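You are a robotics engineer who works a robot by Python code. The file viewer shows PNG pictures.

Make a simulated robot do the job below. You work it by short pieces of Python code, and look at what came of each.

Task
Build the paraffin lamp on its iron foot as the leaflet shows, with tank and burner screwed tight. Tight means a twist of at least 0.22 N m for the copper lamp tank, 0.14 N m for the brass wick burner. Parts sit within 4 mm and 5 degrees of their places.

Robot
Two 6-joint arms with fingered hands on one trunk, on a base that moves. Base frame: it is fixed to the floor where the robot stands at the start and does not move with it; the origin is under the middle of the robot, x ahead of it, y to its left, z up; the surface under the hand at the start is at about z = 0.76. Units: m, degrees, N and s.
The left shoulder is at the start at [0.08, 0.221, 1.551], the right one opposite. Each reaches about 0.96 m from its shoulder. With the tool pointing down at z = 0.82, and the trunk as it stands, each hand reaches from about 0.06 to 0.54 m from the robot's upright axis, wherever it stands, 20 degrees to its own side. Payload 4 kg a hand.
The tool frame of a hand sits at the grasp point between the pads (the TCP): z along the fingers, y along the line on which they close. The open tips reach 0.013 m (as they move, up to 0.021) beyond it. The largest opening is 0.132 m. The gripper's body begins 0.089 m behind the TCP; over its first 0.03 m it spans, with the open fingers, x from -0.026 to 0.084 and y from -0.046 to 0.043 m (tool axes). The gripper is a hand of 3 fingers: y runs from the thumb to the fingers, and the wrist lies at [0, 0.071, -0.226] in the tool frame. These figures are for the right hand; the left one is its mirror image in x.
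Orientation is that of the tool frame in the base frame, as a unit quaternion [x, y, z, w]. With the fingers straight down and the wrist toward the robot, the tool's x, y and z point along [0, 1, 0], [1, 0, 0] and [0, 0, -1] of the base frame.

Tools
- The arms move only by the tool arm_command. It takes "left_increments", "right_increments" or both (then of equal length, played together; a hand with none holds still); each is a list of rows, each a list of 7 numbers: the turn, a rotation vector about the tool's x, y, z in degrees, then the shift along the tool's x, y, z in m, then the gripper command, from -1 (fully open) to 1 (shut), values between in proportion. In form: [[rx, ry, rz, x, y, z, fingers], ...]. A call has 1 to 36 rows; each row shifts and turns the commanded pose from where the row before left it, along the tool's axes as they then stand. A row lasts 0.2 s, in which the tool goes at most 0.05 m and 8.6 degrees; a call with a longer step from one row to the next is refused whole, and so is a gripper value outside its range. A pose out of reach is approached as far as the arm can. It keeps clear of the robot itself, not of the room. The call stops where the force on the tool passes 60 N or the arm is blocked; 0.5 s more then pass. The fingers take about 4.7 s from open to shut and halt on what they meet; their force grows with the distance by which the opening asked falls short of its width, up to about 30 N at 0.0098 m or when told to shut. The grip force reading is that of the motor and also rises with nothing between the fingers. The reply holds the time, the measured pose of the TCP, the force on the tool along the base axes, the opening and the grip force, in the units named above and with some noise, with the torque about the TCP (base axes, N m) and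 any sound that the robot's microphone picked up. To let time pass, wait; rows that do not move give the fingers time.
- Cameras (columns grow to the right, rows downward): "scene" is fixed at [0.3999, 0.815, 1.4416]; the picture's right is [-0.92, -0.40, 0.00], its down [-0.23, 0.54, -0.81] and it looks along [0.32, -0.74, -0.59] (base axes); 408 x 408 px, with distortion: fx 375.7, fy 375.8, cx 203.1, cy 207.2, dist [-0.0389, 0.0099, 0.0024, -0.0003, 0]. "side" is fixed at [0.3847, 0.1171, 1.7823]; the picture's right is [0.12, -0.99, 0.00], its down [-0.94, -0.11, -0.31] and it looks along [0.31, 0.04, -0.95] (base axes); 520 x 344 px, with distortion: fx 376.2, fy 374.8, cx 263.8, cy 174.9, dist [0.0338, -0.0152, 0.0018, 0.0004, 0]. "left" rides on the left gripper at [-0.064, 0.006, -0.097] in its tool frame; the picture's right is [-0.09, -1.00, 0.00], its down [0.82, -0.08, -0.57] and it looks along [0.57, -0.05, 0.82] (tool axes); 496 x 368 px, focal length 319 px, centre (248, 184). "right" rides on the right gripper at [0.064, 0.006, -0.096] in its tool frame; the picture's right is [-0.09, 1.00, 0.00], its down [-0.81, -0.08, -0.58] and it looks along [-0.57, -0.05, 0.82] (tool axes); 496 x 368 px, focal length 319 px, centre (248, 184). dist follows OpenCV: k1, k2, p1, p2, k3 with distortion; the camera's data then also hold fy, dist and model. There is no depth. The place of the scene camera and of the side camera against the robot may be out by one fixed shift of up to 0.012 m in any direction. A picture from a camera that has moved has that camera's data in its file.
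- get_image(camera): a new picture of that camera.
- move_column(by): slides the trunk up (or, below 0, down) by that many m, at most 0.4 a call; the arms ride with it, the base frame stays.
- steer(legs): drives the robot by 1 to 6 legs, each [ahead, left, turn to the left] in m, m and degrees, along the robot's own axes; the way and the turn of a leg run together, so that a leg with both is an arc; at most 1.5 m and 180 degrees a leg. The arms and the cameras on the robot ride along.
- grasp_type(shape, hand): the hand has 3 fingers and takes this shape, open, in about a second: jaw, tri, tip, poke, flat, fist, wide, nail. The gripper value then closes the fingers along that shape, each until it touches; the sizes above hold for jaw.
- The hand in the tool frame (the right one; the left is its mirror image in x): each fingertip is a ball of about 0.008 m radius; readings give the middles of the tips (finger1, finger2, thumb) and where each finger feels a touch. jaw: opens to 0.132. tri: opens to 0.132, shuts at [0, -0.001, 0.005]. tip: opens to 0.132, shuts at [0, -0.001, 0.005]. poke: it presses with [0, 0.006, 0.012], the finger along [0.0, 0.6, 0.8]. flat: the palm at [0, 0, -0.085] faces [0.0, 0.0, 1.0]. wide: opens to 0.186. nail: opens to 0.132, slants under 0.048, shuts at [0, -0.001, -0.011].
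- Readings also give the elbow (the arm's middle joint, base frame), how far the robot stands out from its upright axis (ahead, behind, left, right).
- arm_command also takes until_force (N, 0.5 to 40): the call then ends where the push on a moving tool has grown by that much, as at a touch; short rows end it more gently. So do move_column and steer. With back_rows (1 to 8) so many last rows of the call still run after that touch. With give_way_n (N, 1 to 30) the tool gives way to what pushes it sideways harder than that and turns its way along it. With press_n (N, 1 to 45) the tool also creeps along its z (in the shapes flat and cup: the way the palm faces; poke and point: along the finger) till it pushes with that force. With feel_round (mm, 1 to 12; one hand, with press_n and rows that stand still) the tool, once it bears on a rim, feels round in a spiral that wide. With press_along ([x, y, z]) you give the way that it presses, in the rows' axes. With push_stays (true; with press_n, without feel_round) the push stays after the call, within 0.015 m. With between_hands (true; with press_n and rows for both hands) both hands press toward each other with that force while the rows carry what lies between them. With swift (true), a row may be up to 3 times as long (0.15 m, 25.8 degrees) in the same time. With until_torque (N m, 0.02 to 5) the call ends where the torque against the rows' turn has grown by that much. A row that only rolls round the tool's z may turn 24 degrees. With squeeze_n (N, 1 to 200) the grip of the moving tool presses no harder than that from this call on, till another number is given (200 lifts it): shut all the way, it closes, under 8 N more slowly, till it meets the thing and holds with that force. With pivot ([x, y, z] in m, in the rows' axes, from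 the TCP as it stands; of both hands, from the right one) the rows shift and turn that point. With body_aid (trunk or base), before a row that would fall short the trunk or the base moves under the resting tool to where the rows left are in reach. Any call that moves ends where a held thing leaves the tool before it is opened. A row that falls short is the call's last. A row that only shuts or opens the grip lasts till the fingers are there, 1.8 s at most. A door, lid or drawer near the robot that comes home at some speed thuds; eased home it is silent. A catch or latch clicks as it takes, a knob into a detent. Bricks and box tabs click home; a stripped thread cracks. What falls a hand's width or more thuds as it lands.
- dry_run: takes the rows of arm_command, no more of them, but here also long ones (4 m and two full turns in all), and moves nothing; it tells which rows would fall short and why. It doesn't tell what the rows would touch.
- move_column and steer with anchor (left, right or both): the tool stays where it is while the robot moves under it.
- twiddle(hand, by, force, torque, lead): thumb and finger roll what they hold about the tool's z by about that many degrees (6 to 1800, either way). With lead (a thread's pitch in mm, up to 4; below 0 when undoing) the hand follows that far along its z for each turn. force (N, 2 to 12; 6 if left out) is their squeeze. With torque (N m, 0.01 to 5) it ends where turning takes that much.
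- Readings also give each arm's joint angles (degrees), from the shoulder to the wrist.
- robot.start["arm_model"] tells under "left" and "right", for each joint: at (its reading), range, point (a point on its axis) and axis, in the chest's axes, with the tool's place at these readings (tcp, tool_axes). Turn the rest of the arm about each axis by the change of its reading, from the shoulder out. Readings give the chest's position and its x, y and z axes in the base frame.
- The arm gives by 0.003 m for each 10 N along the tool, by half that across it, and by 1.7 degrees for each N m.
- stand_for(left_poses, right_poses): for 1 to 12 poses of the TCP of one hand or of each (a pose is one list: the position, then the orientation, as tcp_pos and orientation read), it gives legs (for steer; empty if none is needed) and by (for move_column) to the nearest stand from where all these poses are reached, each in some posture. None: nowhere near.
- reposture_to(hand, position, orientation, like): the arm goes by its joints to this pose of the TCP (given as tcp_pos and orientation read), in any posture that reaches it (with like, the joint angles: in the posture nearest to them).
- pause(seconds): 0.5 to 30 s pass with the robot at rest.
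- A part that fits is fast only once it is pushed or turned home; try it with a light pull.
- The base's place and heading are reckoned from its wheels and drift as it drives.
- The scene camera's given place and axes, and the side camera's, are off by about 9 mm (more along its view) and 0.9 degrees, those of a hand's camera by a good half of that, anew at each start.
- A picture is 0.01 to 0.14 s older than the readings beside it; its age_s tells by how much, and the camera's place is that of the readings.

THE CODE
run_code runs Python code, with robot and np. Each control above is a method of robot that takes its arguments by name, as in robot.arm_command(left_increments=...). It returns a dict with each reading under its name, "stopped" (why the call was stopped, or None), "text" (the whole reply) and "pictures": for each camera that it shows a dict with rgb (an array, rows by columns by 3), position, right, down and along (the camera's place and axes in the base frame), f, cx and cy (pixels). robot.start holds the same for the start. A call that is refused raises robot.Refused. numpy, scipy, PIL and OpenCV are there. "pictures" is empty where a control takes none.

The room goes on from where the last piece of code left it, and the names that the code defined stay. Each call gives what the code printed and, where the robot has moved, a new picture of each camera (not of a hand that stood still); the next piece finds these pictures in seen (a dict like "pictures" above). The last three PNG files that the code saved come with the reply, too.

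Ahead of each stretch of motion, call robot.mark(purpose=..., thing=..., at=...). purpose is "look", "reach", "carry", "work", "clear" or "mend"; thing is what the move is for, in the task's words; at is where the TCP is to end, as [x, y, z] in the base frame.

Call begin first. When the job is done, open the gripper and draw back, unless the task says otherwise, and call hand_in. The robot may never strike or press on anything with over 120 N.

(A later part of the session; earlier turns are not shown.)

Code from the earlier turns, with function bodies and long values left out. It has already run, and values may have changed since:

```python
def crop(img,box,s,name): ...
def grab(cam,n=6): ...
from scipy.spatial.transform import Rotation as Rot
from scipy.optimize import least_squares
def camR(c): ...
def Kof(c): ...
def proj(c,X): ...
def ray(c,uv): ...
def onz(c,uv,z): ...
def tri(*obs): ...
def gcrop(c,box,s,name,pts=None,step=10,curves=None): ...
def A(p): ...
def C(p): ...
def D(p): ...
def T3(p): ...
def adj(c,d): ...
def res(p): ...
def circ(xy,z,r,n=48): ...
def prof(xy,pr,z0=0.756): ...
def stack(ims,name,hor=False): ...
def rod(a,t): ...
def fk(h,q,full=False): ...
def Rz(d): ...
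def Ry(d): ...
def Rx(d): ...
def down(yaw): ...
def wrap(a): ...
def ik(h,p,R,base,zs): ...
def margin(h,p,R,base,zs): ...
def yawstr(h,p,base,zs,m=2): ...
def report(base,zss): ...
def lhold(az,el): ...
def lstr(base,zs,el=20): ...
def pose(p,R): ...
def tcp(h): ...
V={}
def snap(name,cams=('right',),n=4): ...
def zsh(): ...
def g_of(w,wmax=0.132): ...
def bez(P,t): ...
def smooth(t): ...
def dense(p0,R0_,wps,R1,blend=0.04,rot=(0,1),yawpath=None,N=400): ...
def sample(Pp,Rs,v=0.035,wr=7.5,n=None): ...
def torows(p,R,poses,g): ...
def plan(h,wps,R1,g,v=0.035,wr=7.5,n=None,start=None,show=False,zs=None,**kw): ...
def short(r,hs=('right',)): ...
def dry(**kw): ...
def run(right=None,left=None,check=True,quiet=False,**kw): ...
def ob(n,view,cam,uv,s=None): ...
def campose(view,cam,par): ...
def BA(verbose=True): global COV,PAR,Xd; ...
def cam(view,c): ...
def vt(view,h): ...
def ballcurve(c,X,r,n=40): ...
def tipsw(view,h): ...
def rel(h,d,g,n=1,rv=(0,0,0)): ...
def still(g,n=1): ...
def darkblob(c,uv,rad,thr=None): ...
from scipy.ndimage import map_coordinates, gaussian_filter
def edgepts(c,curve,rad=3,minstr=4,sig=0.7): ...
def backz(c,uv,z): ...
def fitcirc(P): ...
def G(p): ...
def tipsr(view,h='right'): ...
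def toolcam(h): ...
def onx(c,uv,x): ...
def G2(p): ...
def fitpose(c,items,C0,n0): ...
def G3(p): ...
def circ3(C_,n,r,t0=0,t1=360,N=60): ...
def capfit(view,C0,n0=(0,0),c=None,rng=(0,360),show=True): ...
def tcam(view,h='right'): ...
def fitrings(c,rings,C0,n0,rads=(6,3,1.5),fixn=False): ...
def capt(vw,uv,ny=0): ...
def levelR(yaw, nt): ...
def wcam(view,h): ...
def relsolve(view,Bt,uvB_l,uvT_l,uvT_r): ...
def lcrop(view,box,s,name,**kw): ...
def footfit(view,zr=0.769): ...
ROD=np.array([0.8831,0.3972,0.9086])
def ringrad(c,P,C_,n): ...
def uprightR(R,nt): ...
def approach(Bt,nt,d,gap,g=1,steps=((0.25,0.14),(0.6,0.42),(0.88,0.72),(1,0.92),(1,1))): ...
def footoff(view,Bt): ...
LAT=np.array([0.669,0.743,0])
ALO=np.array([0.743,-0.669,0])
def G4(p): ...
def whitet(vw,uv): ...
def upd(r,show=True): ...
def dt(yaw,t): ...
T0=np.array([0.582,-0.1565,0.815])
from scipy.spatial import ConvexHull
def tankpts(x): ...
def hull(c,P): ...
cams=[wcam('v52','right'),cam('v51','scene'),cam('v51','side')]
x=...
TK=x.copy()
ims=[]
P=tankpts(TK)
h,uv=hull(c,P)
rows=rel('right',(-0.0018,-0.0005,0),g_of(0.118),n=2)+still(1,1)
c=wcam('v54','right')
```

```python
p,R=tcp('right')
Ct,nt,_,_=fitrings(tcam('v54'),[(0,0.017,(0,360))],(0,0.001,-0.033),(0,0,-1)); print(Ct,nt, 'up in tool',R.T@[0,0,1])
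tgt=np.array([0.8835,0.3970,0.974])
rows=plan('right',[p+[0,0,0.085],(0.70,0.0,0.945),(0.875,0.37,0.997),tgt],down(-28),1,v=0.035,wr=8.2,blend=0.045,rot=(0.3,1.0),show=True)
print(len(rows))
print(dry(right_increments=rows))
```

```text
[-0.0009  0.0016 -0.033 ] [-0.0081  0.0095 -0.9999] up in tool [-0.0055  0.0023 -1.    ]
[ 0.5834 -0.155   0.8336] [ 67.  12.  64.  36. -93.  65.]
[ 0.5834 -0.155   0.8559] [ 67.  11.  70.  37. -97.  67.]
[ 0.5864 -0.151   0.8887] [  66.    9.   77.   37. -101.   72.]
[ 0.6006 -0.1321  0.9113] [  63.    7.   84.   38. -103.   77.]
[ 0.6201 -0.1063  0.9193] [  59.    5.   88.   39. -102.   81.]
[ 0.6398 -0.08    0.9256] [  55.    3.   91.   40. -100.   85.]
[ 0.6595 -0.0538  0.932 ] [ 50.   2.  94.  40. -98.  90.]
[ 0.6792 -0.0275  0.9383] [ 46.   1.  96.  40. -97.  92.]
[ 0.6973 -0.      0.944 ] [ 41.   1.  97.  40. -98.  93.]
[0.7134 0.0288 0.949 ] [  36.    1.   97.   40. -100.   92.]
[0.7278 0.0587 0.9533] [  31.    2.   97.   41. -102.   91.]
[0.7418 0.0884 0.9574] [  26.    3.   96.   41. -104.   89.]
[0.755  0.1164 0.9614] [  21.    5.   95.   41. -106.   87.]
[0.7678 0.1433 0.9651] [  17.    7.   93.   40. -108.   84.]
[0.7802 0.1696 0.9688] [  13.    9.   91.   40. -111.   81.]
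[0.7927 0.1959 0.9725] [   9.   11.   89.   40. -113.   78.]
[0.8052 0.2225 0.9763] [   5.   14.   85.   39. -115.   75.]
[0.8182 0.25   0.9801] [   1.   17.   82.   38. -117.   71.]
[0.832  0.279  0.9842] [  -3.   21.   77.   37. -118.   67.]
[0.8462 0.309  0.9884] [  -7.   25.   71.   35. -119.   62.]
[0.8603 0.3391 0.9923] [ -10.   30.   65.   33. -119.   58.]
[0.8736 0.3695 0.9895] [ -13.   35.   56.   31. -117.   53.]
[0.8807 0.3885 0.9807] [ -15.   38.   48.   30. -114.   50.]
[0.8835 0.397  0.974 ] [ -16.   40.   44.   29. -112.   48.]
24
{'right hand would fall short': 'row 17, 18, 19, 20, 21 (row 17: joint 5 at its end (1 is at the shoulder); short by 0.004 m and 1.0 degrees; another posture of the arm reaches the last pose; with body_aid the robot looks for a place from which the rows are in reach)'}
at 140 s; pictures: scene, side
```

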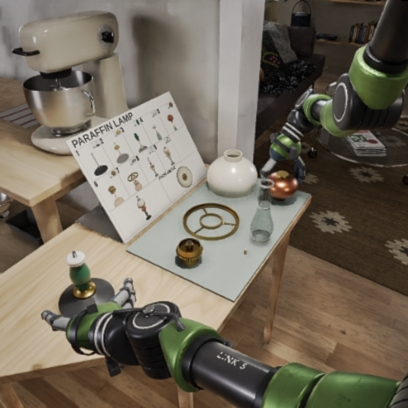

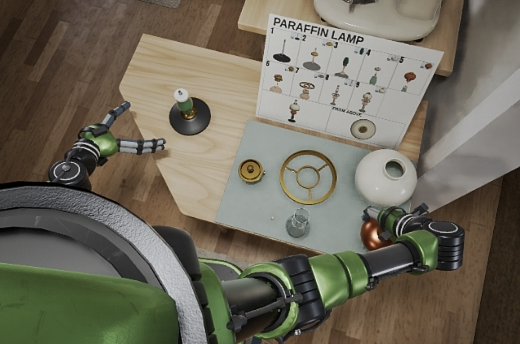

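```python
p,R=tcp('right')
tgt=np.array([0.8835,0.3970,0.976])
rows=plan('right',[p+[0,0,0.08],(0.71,0.0,0.93),(0.872,0.345,0.982),tgt],down(-30),1,v=0.035,wr=8.2,blend=0.045,rot=(0.5,1.0),show=True)
bad=dry(right_increments=rows); print(len(rows),bad)
if not bad:
    robot.mark(purpose="carry",thing="copper lamp tank",at=[0.884,0.397,0.964])
    r=run(rows)
    snap('v55',('right','left','scene'))
    lcrop('v55',(160,130,350,330),5,'a.png')
    print(fitrings(tcam('v55'),[(0,0.017,(0,360))],Ct,nt))
```

```text
[ 0.5834 -0.155   0.8338] [ 67.  12.  64.  36. -93.  65.]
[ 0.5834 -0.155   0.8564] [ 67.  11.  70.  37. -97.  67.]
[ 0.5885 -0.1487  0.8888] [  66.    9.   78.   37. -101.   72.]
[ 0.6061 -0.1272  0.9069] [  62.    7.   84.   39. -102.   77.]
[ 0.6273 -0.1013  0.912 ] [  58.    5.   87.   39. -100.   81.]
[ 0.6485 -0.0753  0.9166] [ 53.   3.  90.  40. -98.  85.]
[ 0.6698 -0.0493  0.9213] [ 49.   2.  92.  40. -96.  90.]
[ 0.6908 -0.0231  0.9259] [ 44.   1.  93.  40. -93.  94.]
[0.7097 0.0047 0.9305] [ 39.   1.  95.  40. -91.  98.]
[0.7259 0.0341 0.9351] [ 34.  -0.  96.  39. -88. 103.]
[0.7403 0.0645 0.9397] [ 29.  -1.  98.  38. -86. 107.]
[0.7545 0.0949 0.9443] [ 24.  -0.  98.  38. -86. 108.]
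[0.7684 0.1243 0.9487] [ 20.   2.  97.  39. -88. 106.]
[0.78   0.1492 0.9525] [ 16.   4.  95.  39. -91. 103.]
[0.7904 0.1712 0.9558] [ 13.   6.  93.  40. -94. 100.]
[0.8    0.1917 0.9589] [ 10.   8.  91.  40. -97.  96.]
[0.8093 0.2114 0.9619] [   7.   10.   88.   41. -100.   92.]
[0.8183 0.2306 0.9648] [   4.   13.   85.   40. -103.   87.]
[0.8273 0.2497 0.9676] [   2.   16.   82.   40. -106.   83.]
[0.8364 0.2692 0.9706] [  -1.   19.   78.   39. -109.   78.]
[0.8458 0.2893 0.9736] [  -4.   22.   74.   38. -111.   73.]
[0.8558 0.3107 0.9768] [  -6.   26.   69.   37. -113.   67.]
[0.8658 0.3348 0.9789] [  -9.   30.   63.   34. -115.   62.]
[0.8754 0.3642 0.9789] [ -13.   34.   55.   32. -114.   56.]
[0.8811 0.386  0.9772] [ -15.   38.   49.   30. -113.   52.]
[0.8835 0.397  0.976 ] [ -16.   40.   45.   30. -112.   50.]
26 {}
t 146.5 stopped=None
right p=[0.8852 0.3924 0.9815] yaw=-30.4 z=[ 0.0062  0.0012 -1.    ] F=[-0.1, 0.2, -1.7] M=[0.01, 0.0, -0.01] w=0.092 gf=18.0 q=[-15.5, 39.1, 0.0, 47.1, 29.8, -113.0, 50.5]
   tips [[0.0121, 0.0553, 0.0053], [-0.012, 0.0548, 0.0047], [0.0002, -0.0543, 0.0035]]
   right_touch: [[0.0115, 0.0506, 0.0057], [-0.0107, 0.0499, 0.007], [0.0009, -0.0484, 0.0054]]
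   right joints allow a turn about the tool's z of: [120.0, 0.0]
   trunk [-0.785, 0.055] base [0.2799, 0.4177, -0.3]
(array([-0.0009,  0.0014, -0.0328]), array([-0.0032,  0.0164, -0.9999]), np.float64(0.051938022406992565), [52])
at 147 s; pictures: scene, right, side, a.png
```

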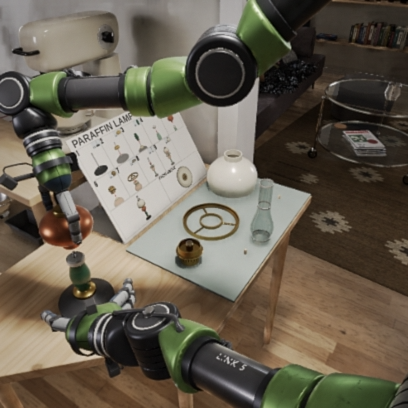

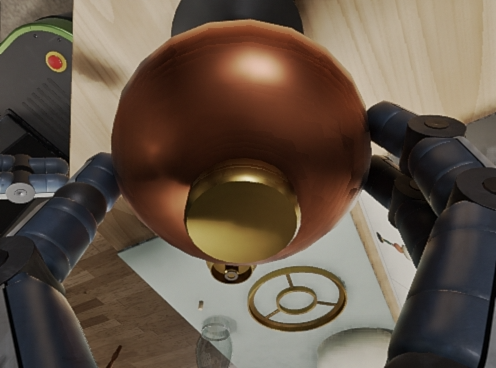

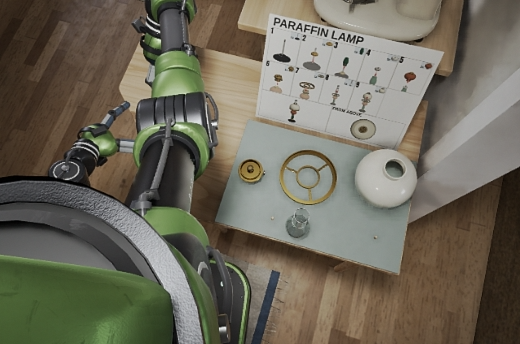

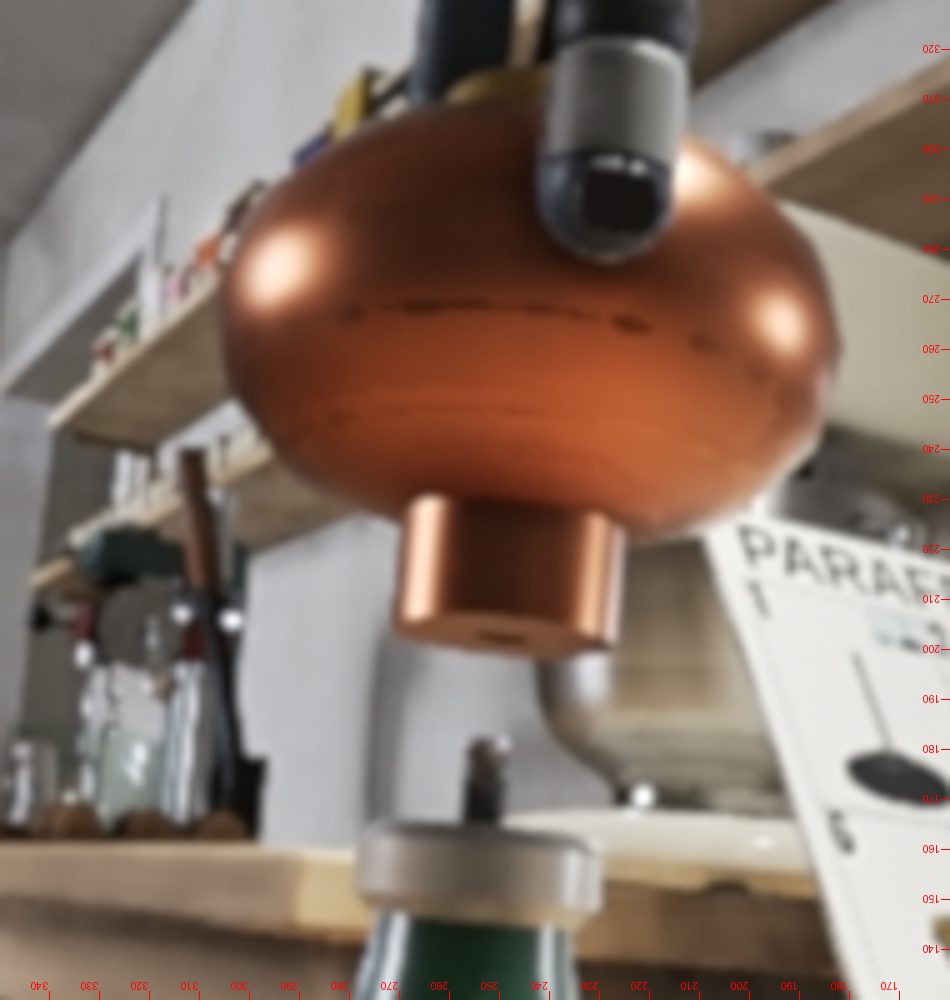

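```python
ntT=np.array([-0.005,0.007,-1.]); ntT/=np.linalg.norm(ntT)
BtT=Ct-0.088*ntT; print(BtT)
p,R=tcp('right'); B=p+R@BtT; print('bottom',B,'axis',R@ntT); d=ROD-B; print('to rod',d, 'LAT',d[:2]@LAT[:2],'ALO',d[:2]@ALO[:2])
c=wcam('v55','right')
e=np.concatenate([edgepts(c,circ3(np.r_[ROD[:2],0.767],np.array([0,0,1.]),0.0618,N=200),6)])
e=e[(e[:,1]<30)&((e[:,0]<185)|(e[:,0]>292))]
X=np.array([onz(c,u,0.767) for u in e]); s=least_squares(lambda x:np.linalg.norm(X[:,:2]-x,axis=1)-0.0618,ROD[:2],loss='cauchy',f_scale=0.0003,x_scale=0.001); print(s.x,len(e),np.median(np.abs(s.fun)))
d2=s.x-B[:2]; print('foot: LAT',d2@LAT[:2],'ALO',d2@ALO[:2])
gcrop(c,(150,0,330,60),5,'a.png',curves=[circ(s.x,0.767,0.0618)])
for v in ('v49','v50','v51'):
    try: print(v,footfit(v))
    except Exception as ex: print(ex)
c=cam('v55','scene'); gcrop(c,(30,195,120,320),8,'b.png',pts=[B,ROD],curves=[circ(B,B[2]+0.050,0.051),circ(ROD,0.893,0.018)])
```

```text
[-0.0005  0.0009  0.055 ]
bottom [0.8861 0.3916 0.9265] axis [-0.0027 -0.0091  1.    ]
to rod [-0.003   0.0056 -0.0179] LAT 0.0021697156953184326 ALO -0.006002782807677896
[0.8835 0.3965] 23 0.00013913239292063367
foot: LAT 0.0019416938553450337 ALO -0.005198846327711988
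v49 (array([0.8829, 0.3978, 0.0619]), np.float64(5.531788201278143e-05), 66)
v50 (array([0.8841, 0.3969, 0.062 ]), np.float64(2.416226071471489e-05), 59)
v51 (array([0.8829, 0.3962, 0.0617]), np.float64(1.4120208140282198e-05), 65)
at 147 s; pictures: a.png, b.png
```

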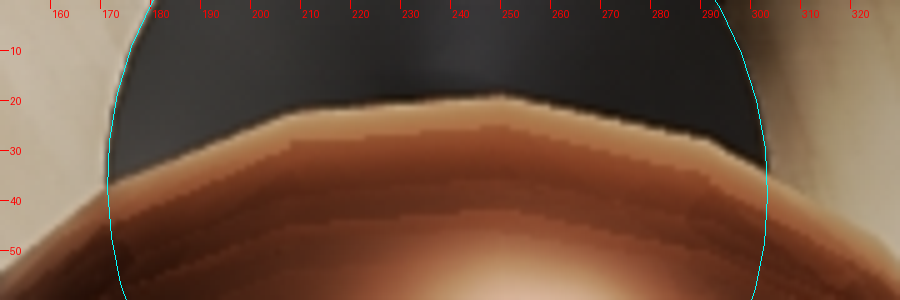

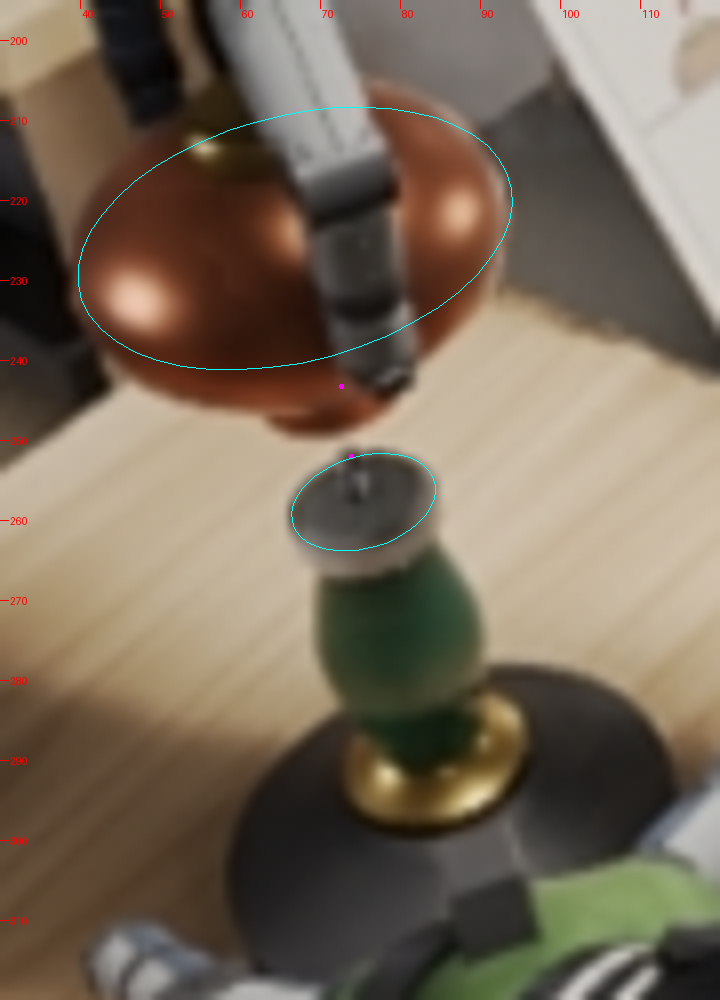

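```python
def tankoff(view,Bt):
    p,R=vt(view,'right'); B=p+R@Bt; c=wcam(view,'right')
    e=edgepts(c,circ3(np.r_[ROD[:2],0.767],np.array([0,0,1.]),0.0618,N=300),6)
    e=e[(e[:,1]<30)&((e[:,0]<185)|(e[:,0]>292))]
    X=np.array([onz(c,u,0.767) for u in e]); s=least_squares(lambda x:np.linalg.norm(X[:,:2]-x,axis=1)-0.0618,ROD[:2],loss='cauchy',f_scale=0.0003,x_scale=0.001)
    d=ROD-B; d2=s.x-B[:2]
    print('bottom',B,'axis',R@ntT,'| rod LAT %.2f ALO %.2f dz %.2f | foot LAT %.2f ALO %.2f n=%d'%(d[:2]@LAT[:2]*1e3,d[:2]@ALO[:2]*1e3,d[2]*1e3,d2@LAT[:2]*1e3,d2@ALO[:2]*1e3,len(e)))
d=np.r_[0.0021*np.array(LAT[:2])-0.0054*np.array(ALO[:2]),-0.0155]
r=run(approach(BtT,ntT,d,0.003))
snap('v56',('right','left'))
lcrop('v56',(205,140,300,225),9,'a.png')
tankoff('v56',BtT)
```

```text
t 147.9 stopped=None
right p=[0.8823 0.4006 0.966 ] yaw=-30.3 z=[ 0.0025 -0.0124 -0.9999] F=[0.4, 0.2, -1.5] M=[0.03, 0.02, 0.0] w=0.092 gf=17.4 q=[-16.4, 39.8, 0.0, 43.4, 29.1, -110.3, 50.1]
   tips [[0.0121, 0.0553, 0.0053], [-0.012, 0.0548, 0.0047], [0.0002, -0.0543, 0.0035]]
   right_touch: [[0.0104, 0.0499, 0.006], [-0.0092, 0.049, 0.0067], [0.0, -0.0489, 0.005]]
   right joints allow a turn about the tool's z of: [120.0, -220.0]
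   trunk [-0.785, 0.055] base [0.2799, 0.4177, -0.3]
bottom [0.883 0.399 0.911] axis [0.001  0.0046 1.    ] | rod LAT -1.29 ALO 1.29 dz -2.39 | foot LAT -0.43 ALO 2.24 n=35
at 148 s; pictures: scene, right, side, a.png
```

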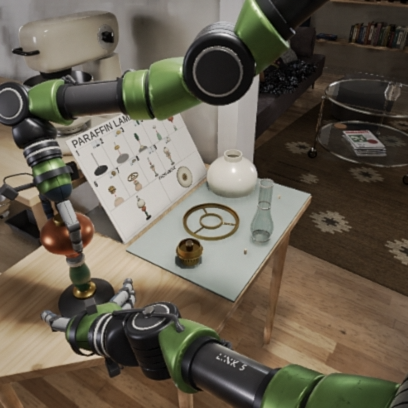

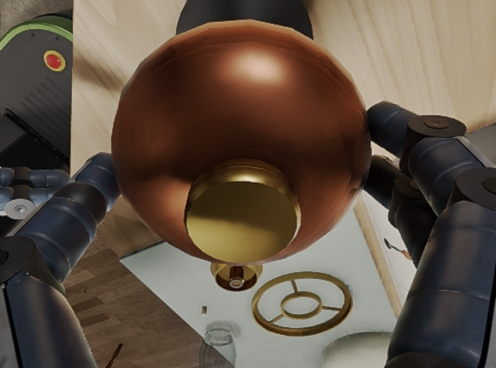

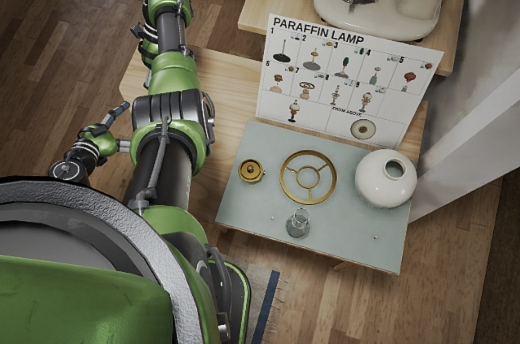

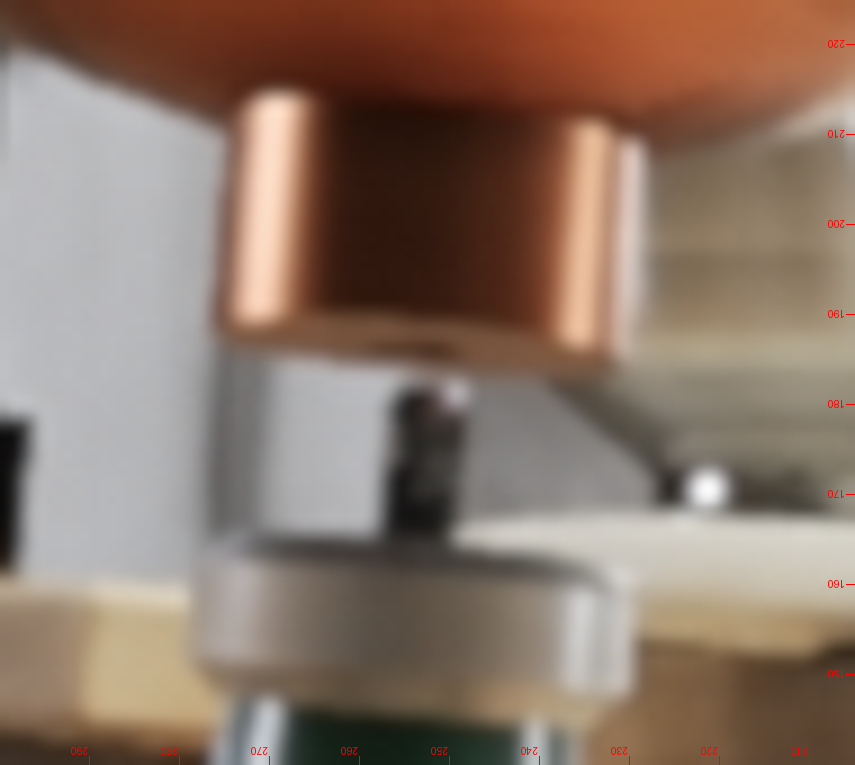

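```python
L2_=np.r_[LAT[:2],0.]; A2_=np.r_[ALO[:2],0.]
r=run(rel('right',-0.0007*L2_+0.0014*A2_+[0,0,-0.0015],1,n=2))
snap('v57',('right','left'))
lcrop('v57',(205,140,300,225),9,'a.png')
tankoff('v57',BtT)
```

```text
t 148.5 stopped=None
right p=[0.8819 0.3988 0.9648] yaw=-30.3 z=[ 0.0042 -0.0114 -0.9999] F=[0.4, -0.4, -2.6] M=[0.04, -0.01, -0.02] w=0.092 gf=18.2 q=[-16.2, 39.9, 0.0, 42.9, 29.0, -110.1, 49.8]
   tips [[0.0121, 0.0553, 0.0053], [-0.012, 0.0548, 0.0047], [0.0002, -0.0543, 0.0035]]
   right_touch: [[0.0113, 0.0497, 0.0063], [-0.0097, 0.0504, 0.0071], [-0.0002, -0.0492, 0.0054]]
   right joints allow a turn about the tool's z of: [120.0, -220.0]
   trunk [-0.785, 0.055] base [0.2799, 0.4177, -0.3]
bottom [0.8827 0.3973 0.9098] axis [-0.0007  0.0036  1.    ] | rod LAT 0.21 ALO 0.34 dz -1.19 | foot LAT 0.39 ALO 1.08 n=35
at 149 s; pictures: scene, side, a.png
```

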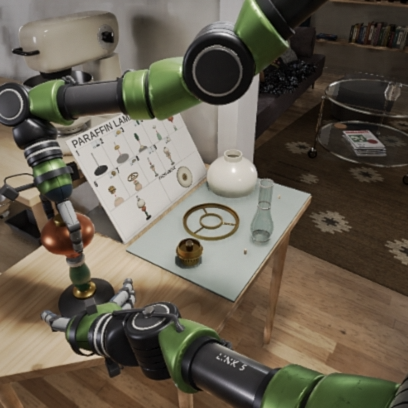

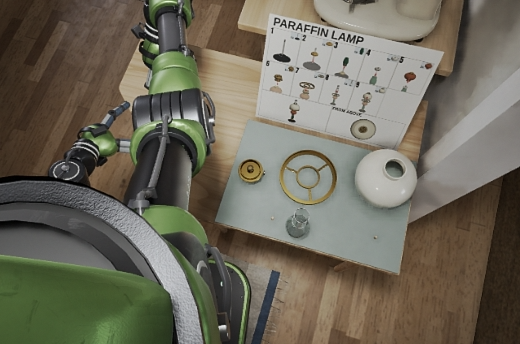

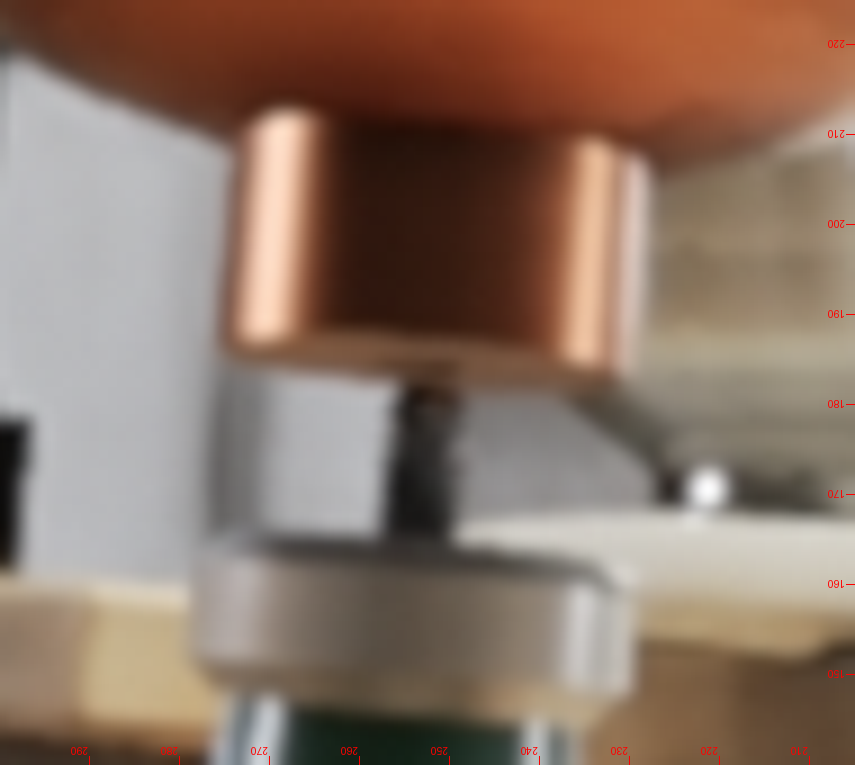

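```python
r=run(still(1,5),press_n=4)
snap('v58',('right','left'))
lcrop('v58',(205,140,300,225),9,'a.png')
tankoff('v58',BtT)
```

```text
t 149.9 stopped=None
right p=[0.882  0.3974 0.958 ] yaw=-30.3 z=[ 0.0042 -0.0114 -0.9999] F=[-0.1, 0.2, -1.3] M=[-0.01, 0.01, -0.01] w=0.0919 gf=17.4 q=[-16.2, 40.4, 0.0, 40.7, 28.7, -108.6, 48.8]
   tips [[0.0121, 0.0553, 0.0053], [-0.012, 0.0548, 0.0047], [0.0002, -0.0543, 0.0035]]
   left_mean force: [-0.06, -0.33, 0.02]
   right_mean force: [0.44, -0.07, -2.04]
   right_touch: [[0.0109, 0.0503, 0.0062], [-0.0098, 0.0502, 0.0068], [-0.0003, -0.0495, 0.0045]]
   right joints allow a turn about the tool's z of: [120.0, -220.0]
   trunk [-0.785, 0.055] base [0.2799, 0.4177, -0.3]
bottom [0.8828 0.3959 0.903 ] axis [-0.0007  0.0036  1.    ] | rod LAT 1.18 ALO -0.67 dz 5.61 | foot LAT 1.54 ALO 0.48 n=32
at 150 s; pictures: scene, right, side, a.png
```

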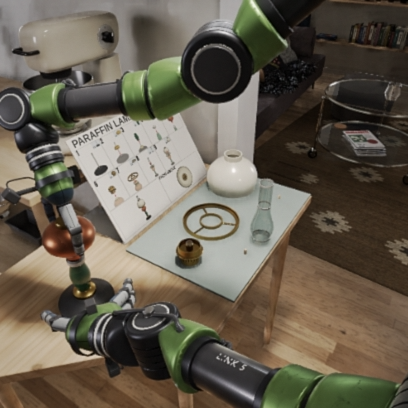

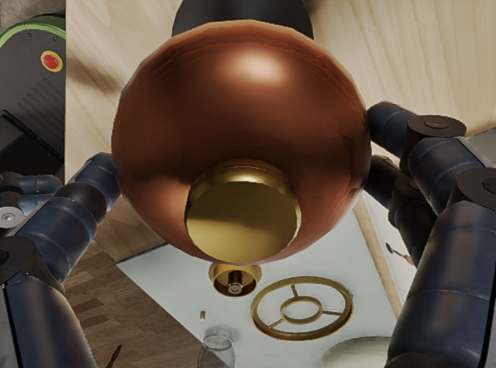

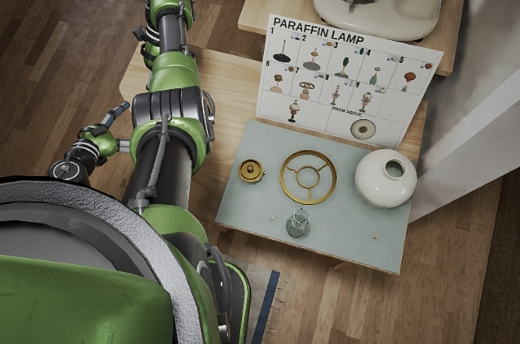

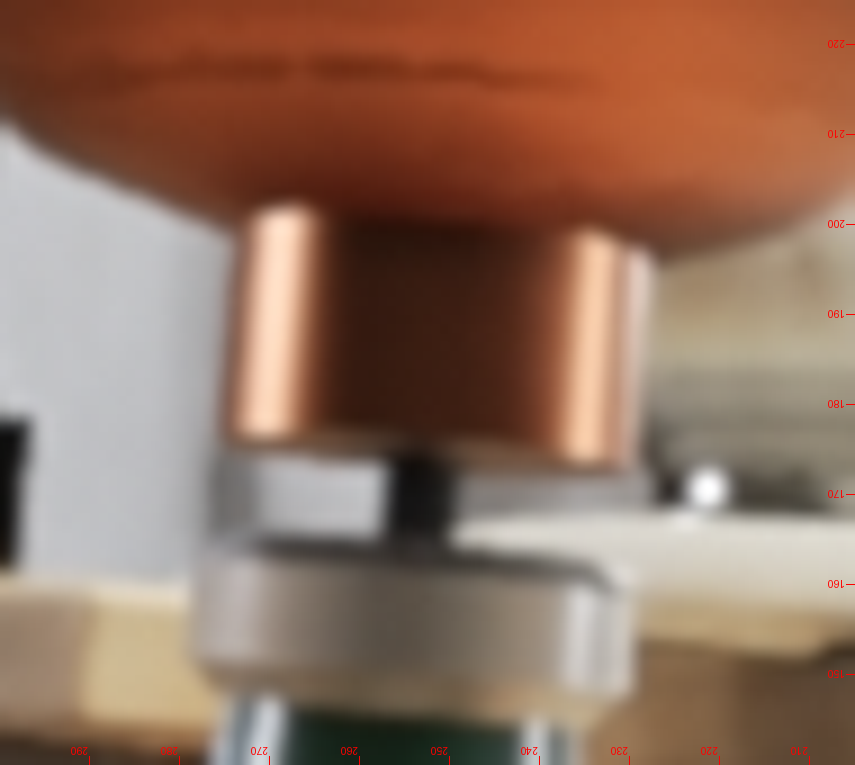

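```python
r=run(still(1,7),press_n=4)
snap('v59',('right','left'))
lcrop('v59',(205,140,300,225),9,'a.png')
tankoff('v59',BtT)
```

```text
t 151.5 stopped=None
right p=[0.8835 0.398  0.9539] yaw=-30.4 z=[ 0.0042 -0.0114 -0.9999] F=[-0.9, -2.3, 1.8] M=[0.02, 0.05, 0.03] w=0.0918 gf=18.1 q=[-16.1, 40.9, 0.0, 39.2, 28.6, -107.7, 48.3]
   tips [[0.012, 0.0566, 0.0053], [-0.012, 0.0548, 0.0047], [0.0002, -0.0543, 0.0035]]
   left_mean force: [-0.04, -0.05, 0.16]
   right_mean force: [-0.46, -1.7, 0.54]
   right_touch: [[0.0113, 0.0496, 0.0061], [-0.0098, 0.0509, 0.0061], [0.0001, -0.0489, 0.0047]]
   right joints allow a turn about the tool's z of: [120.0, -40.0]
   trunk [-0.785, 0.055] base [0.2799, 0.4177, -0.3]
bottom [0.8843 0.3965 0.8989] axis [-0.0007  0.0035  1.    ] | rod LAT -0.26 ALO -1.38 dz 9.71 | foot LAT 1.22 ALO 0.16 n=34
at 152 s; pictures: scene, right, side, a.png
```

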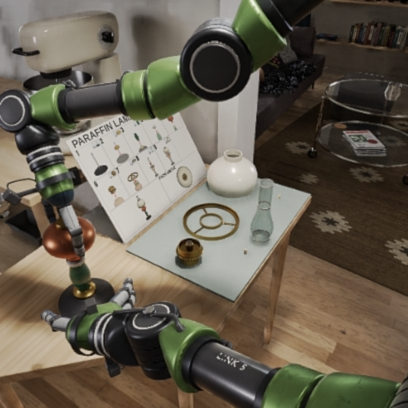

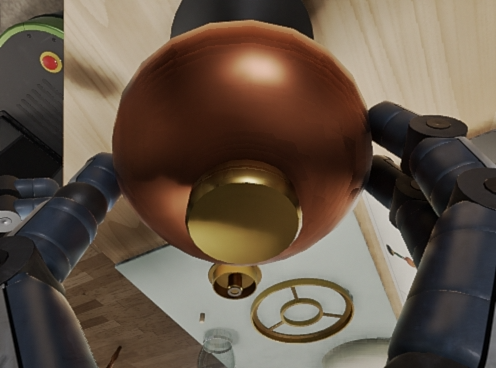

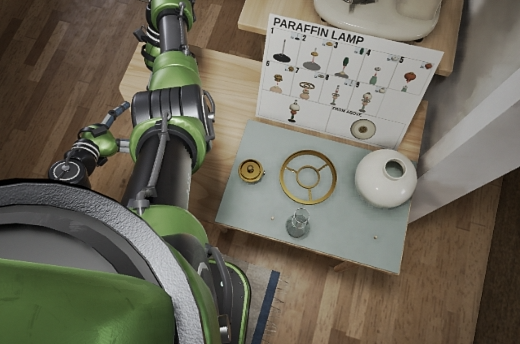

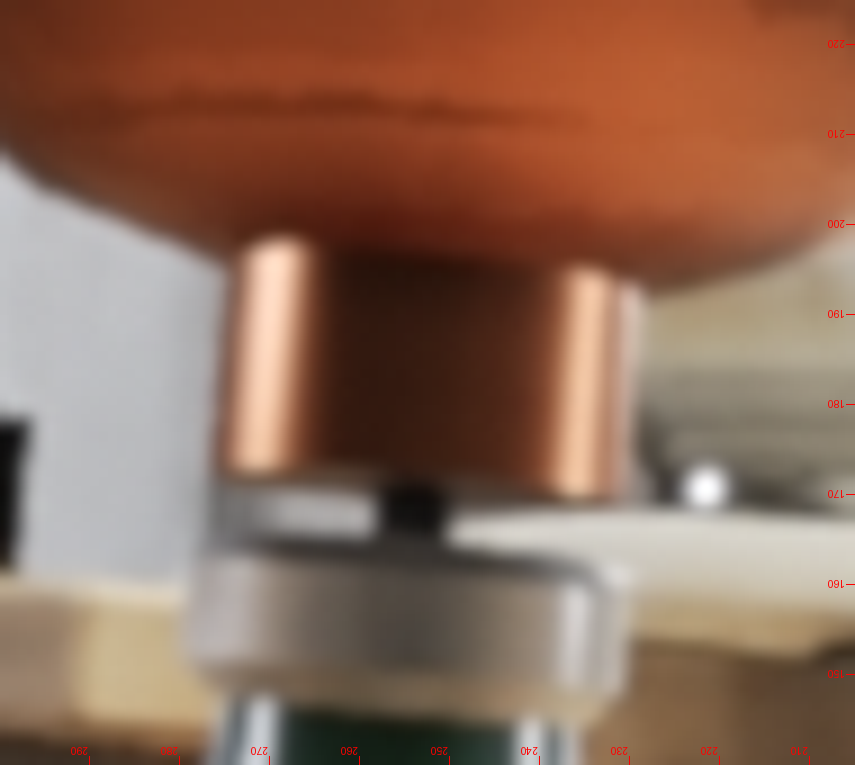

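```python
def turnrows(deg,a,n_up,g,step=8.2,shift=(0,0,0),ease=True):
    # clockwise seen from above = positive deg; a: point on the axis (tool frame), n_up: axis pointing up (tool frame)
    n=int(np.ceil(abs(deg)/step+(1 if ease else 0))); w=np.ones(n)
    if ease and n>2: w[0]=w[-1]=0.5
    th=np.cumsum(w)/w.sum(); poses=[]; a=np.asarray(a,float); ax=-np.asarray(n_up,float)/np.linalg.norm(n_up)
    for t in th:
        Ri=Rot.from_rotvec(ax*np.radians(deg*t)).as_matrix(); poses.append((a-Ri@a+np.asarray(shift)*min(1,t*3),Ri))
    return torows(np.zeros(3),np.eye(3),poses,g)
aT=np.array([-0.0007,0.0012,0])
p,R=tcp('right')
rows=turnrows(115,aT,R.T@[0,0,1],1,shift=R.T@(-0.0007*L2_))
robot.mark(purpose="work",thing="copper lamp tank",at=[0.883,0.397,0.953])
r=run(rows,press_n=3,until_torque=0.15)
snap('v60',('right','left'))
lcrop('v60',(205,140,300,225),9,'a.png')
tankoff('v60',BtT)
```

```text
t 155.5 stopped=None
right p=[0.8836 0.3982 0.9541] yaw=-145.4 z=[-0.0124  0.0065 -0.9999] F=[-1.8, 2.3, 1.4] M=[0.01, -0.04, 0.01] w=0.0911 gf=18.6 q=[-18.8, 17.5, 0.0, 77.2, 12.7, -56.9, 160.9]
   tips [[0.0116, 0.0553, 0.0057], [-0.012, 0.0548, 0.0047], [0.0002, -0.0543, 0.0035]]
   right_touch: [[0.0105, 0.0503, 0.0068], [-0.0093, 0.0495, 0.0057], [0.0003, -0.0489, 0.0044]]
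   right joints allow a turn about the tool's z of: [0.0, -140.0]
   trunk [-0.785, 0.055] base [0.2799, 0.4177, -0.3]
bottom [0.8819 0.3984 0.8991] axis [ 0.0038 -0.0064  1.    ] | rod LAT -0.08 ALO 1.74 dz 9.51 | foot LAT -0.22 ALO 1.05 n=33
at 156 s; pictures: scene, right, side, a.png
```

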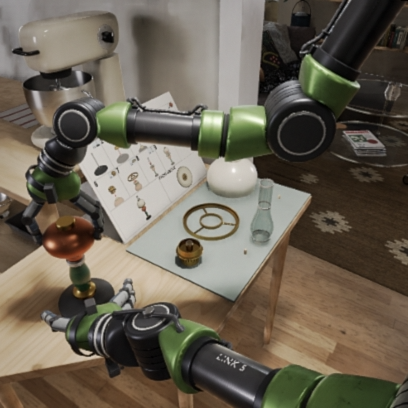

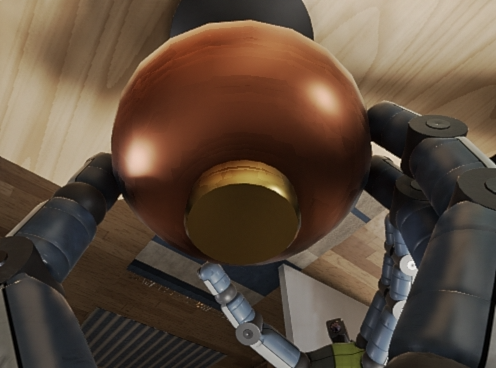

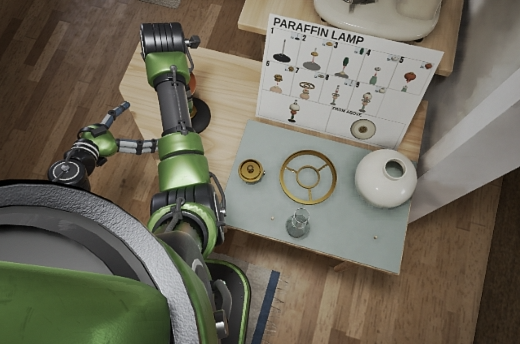

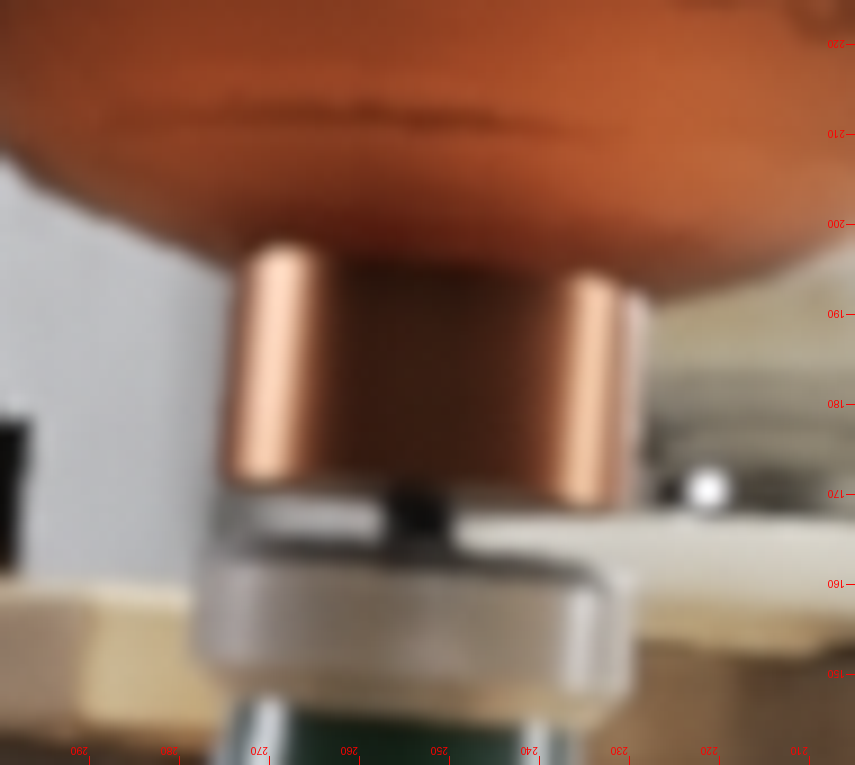

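```python
def bossv(view):
    im=V[view]['left']['rgb'].astype(float).mean(2); out=[]
    for u0,u1 in((265,276),(230,240)):
        pr=im[160:215,u0:u1].max(1); g=-np.gradient(gaussian_filter(pr,0.8)); j=g[20:].argmax()+20
        out.append(160+j+0.5*(g[j-1]-g[j+1])/(g[j-1]-2*g[j]+g[j+1]))
    return np.mean(out)
print([round(bossv(v),2) for v in('v58','v59','v60')])
def yaw_of(h='right'):
    R=tcp(h)[1]; return np.degrees(np.arctan2(R[1,1],R[0,1]))
def rollrows(deg,g,step):
    n=int(np.ceil(abs(deg)/step+1)); w=np.ones(n); w[0]=w[-1]=0.5; w=w/w.sum()*deg
    gs=g if hasattr(g,'__len__') else [g]*n
    if len(gs)!=n: gs=np.interp(np.linspace(0,1,n),np.linspace(0,1,len(gs)),gs)
    return [[0,0,float(a),0,0,0,float(b)] for a,b in zip(w,gs)]
def back(yaw1,w0,w1,fix=None,step=20):
    p,R=tcp('right'); y=yaw_of(); rows=still(g_of(w0),1)
    if fix is not None: rows+=torows(p,R,[(np.asarray(fix,float),down(y))],g_of(w1))
    rows+=rollrows(-(yaw1-y),[g_of(w1),g_of(w1),g_of(w1),g_of(w0)],step)
    return rows
p,R=tcp('right')
r=run(back(-24,0.106,0.115,fix=(0.8830,0.3976,0.9542)))
snap('v61',('right','left'))
print(bossv('v61'),fitrings(tcam('v61'),[(0,0.017,(0,360))],Ct,nt,rads=(12,4,1.5)))
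lcrop('v61',(160,130,350,330),4,'a.png')
```

```text
[np.float64(199.71), np.float64(195.89), np.float64(195.12)]
t 159.8 stopped=None
right p=[0.8836 0.397  0.9532] yaw=-23.8 z=[-0.0028  0.0006 -1.    ] F=[-0.2, 0.3, -0.3] M=[-0.03, 0.0, 0.03] w=0.1069 gf=0.1 q=[-16.3, 43.2, 0.0, 34.8, 25.7, -108.9, 41.3]
   tips [[0.0117, 0.0618, 0.006], [-0.0122, 0.0606, 0.0055], [-0.0003, -0.0625, 0.0045]]
   right joints allow a turn about the tool's z of: [130.0, -30.0]
   trunk [-0.785, 0.055] base [0.2799, 0.4177, -0.3]
195.2694863592514 (array([ 0.0031,  0.0014, -0.0384]), array([-0.0441, -0.0639, -0.997 ]), np.float64(0.14933874375492803), [41])
at 160 s; pictures: scene, right, side, a.png
```

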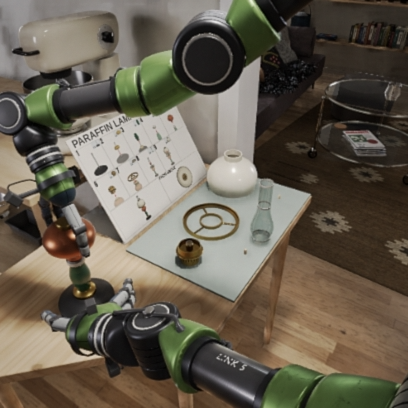

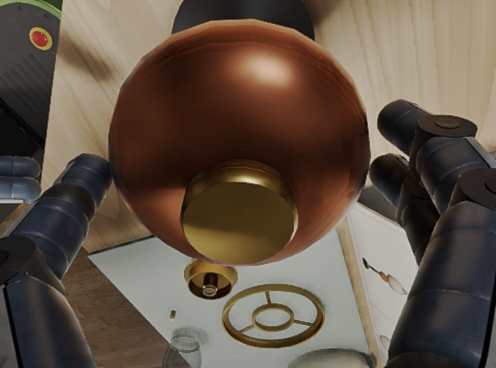

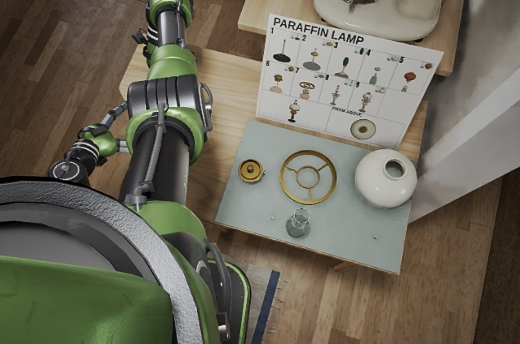

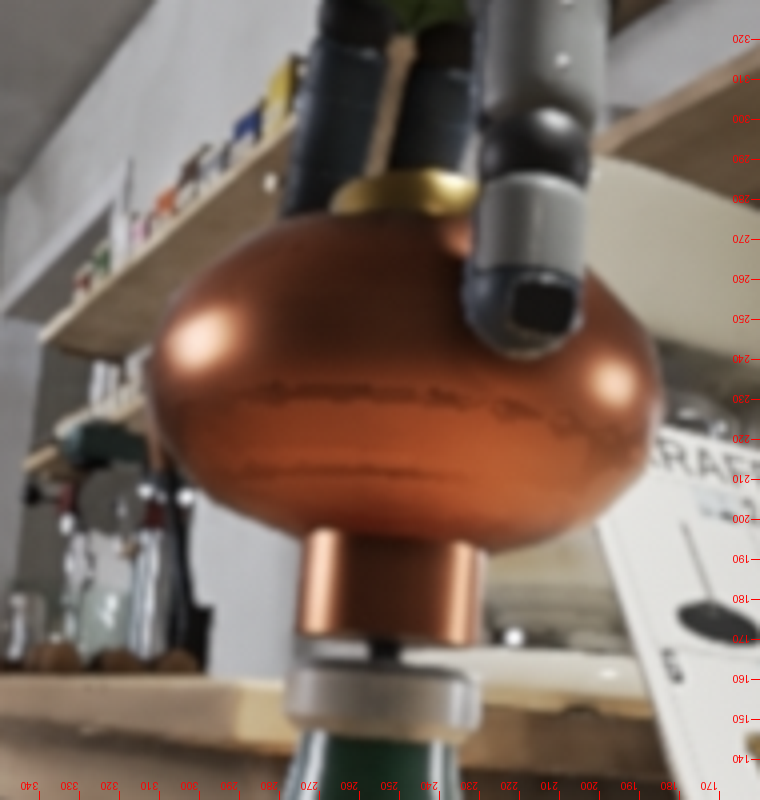

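```python
def stroke(deg,tq,step=14,press=3,sq=18,quiet=False):
    return run(still(1,1)+rollrows(deg,1,step),press_n=press,until_torque=tq,squeeze_n=sq,quiet=quiet)
r=stroke(121,0.12)
snap('v62',('right','left'))
print(bossv('v62'))
lcrop('v62',(205,140,300,225),9,'a.png')
```

```text
t 163.7 stopped=None
right p=[0.8831 0.3978 0.9516] yaw=-144.4 z=[ 0. -0. -1.] F=[-2.4, 2.4, 2.9] M=[0.1, -0.11, 0.04] w=0.0914 gf=17.5 q=[-18.9, 17.2, 0.0, 77.2, 13.2, -56.3, 159.5]
   tips [[0.0128, 0.0531, 0.0051], [-0.0118, 0.054, 0.0049], [-0.0007, -0.0569, 0.003]]
   right_touch: [[0.0104, 0.0495, 0.0037], [-0.0108, 0.0484, 0.0057], [-0.0009, -0.0513, 0.0047]]
   right joints allow a turn about the tool's z of: [0.0, -150.0]
   trunk [-0.785, 0.055] base [0.2799, 0.4177, -0.3]
194.5069085995176
at 164 s; pictures: scene, right, side, a.png
```

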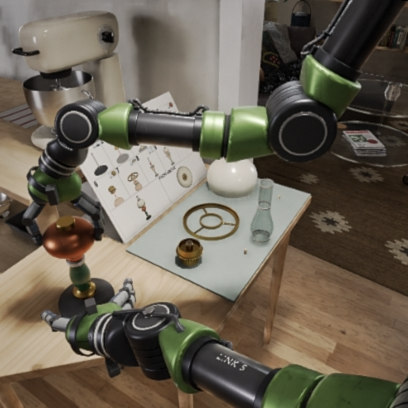

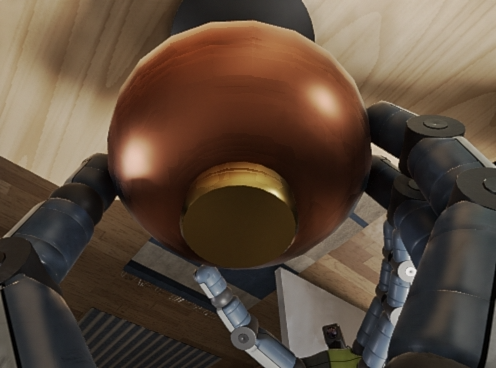

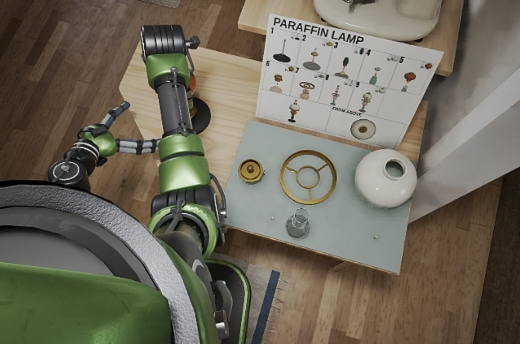

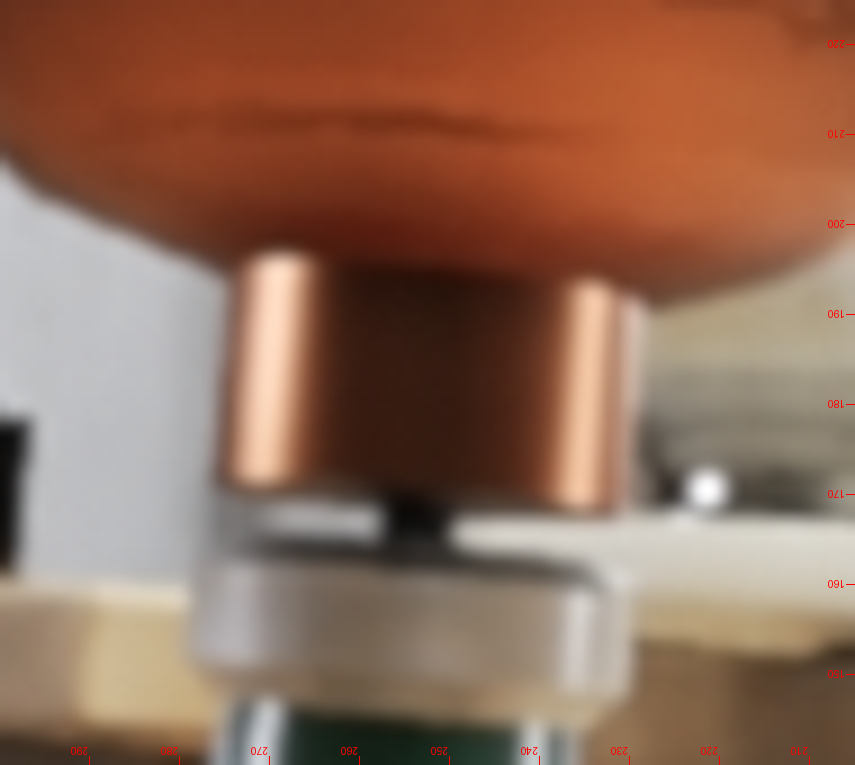

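```python
def back2(deg,w0,w1,shift=(0,0,0),step=20):
    p,R=tcp('right'); rows=still(g_of(w0),1)
    if np.linalg.norm(shift)>0: rows+=rel('right',shift,g_of(w1))
    return rows+rollrows(-deg,[g_of(w1),g_of(w1),g_of(w1),g_of(w0)],step)
last=bossv('v62')
for k in range(4):
    sh=(-0.0006,0.0006,0.0012) if k==0 else (0,0,0.001)
    r=run(back2(-23-yaw_of(),0.106,0.114,sh),quiet=True); pb=tcp('right')[0]
    if r['stopped']: print(r['stopped']); break
    r=stroke(122,0.12,quiet=True)
    snap('s',('left',)); b=bossv('s')
    print(k,pb,tcp('right')[0],round(yaw_of(),1),r['right_ft_force'],r['right_moment'],r['right_width'],round(b,2),r['stopped'],r['clock'])
    if r['stopped'] or last-b<0.35: break
    last=b
snap('v63',('right','left'))
lcrop('v63',(205,140,300,225),9,'a.png')
```

```text
0 [0.8819 0.3987 0.952 ] [0.8834 0.398  0.9504] -145.4 [3.2, 1.6, 2.6] [-0.01, 0.02, 0.05] 0.0917 194.4 None 171.2
at 171 s; pictures: scene, side, a.png
```

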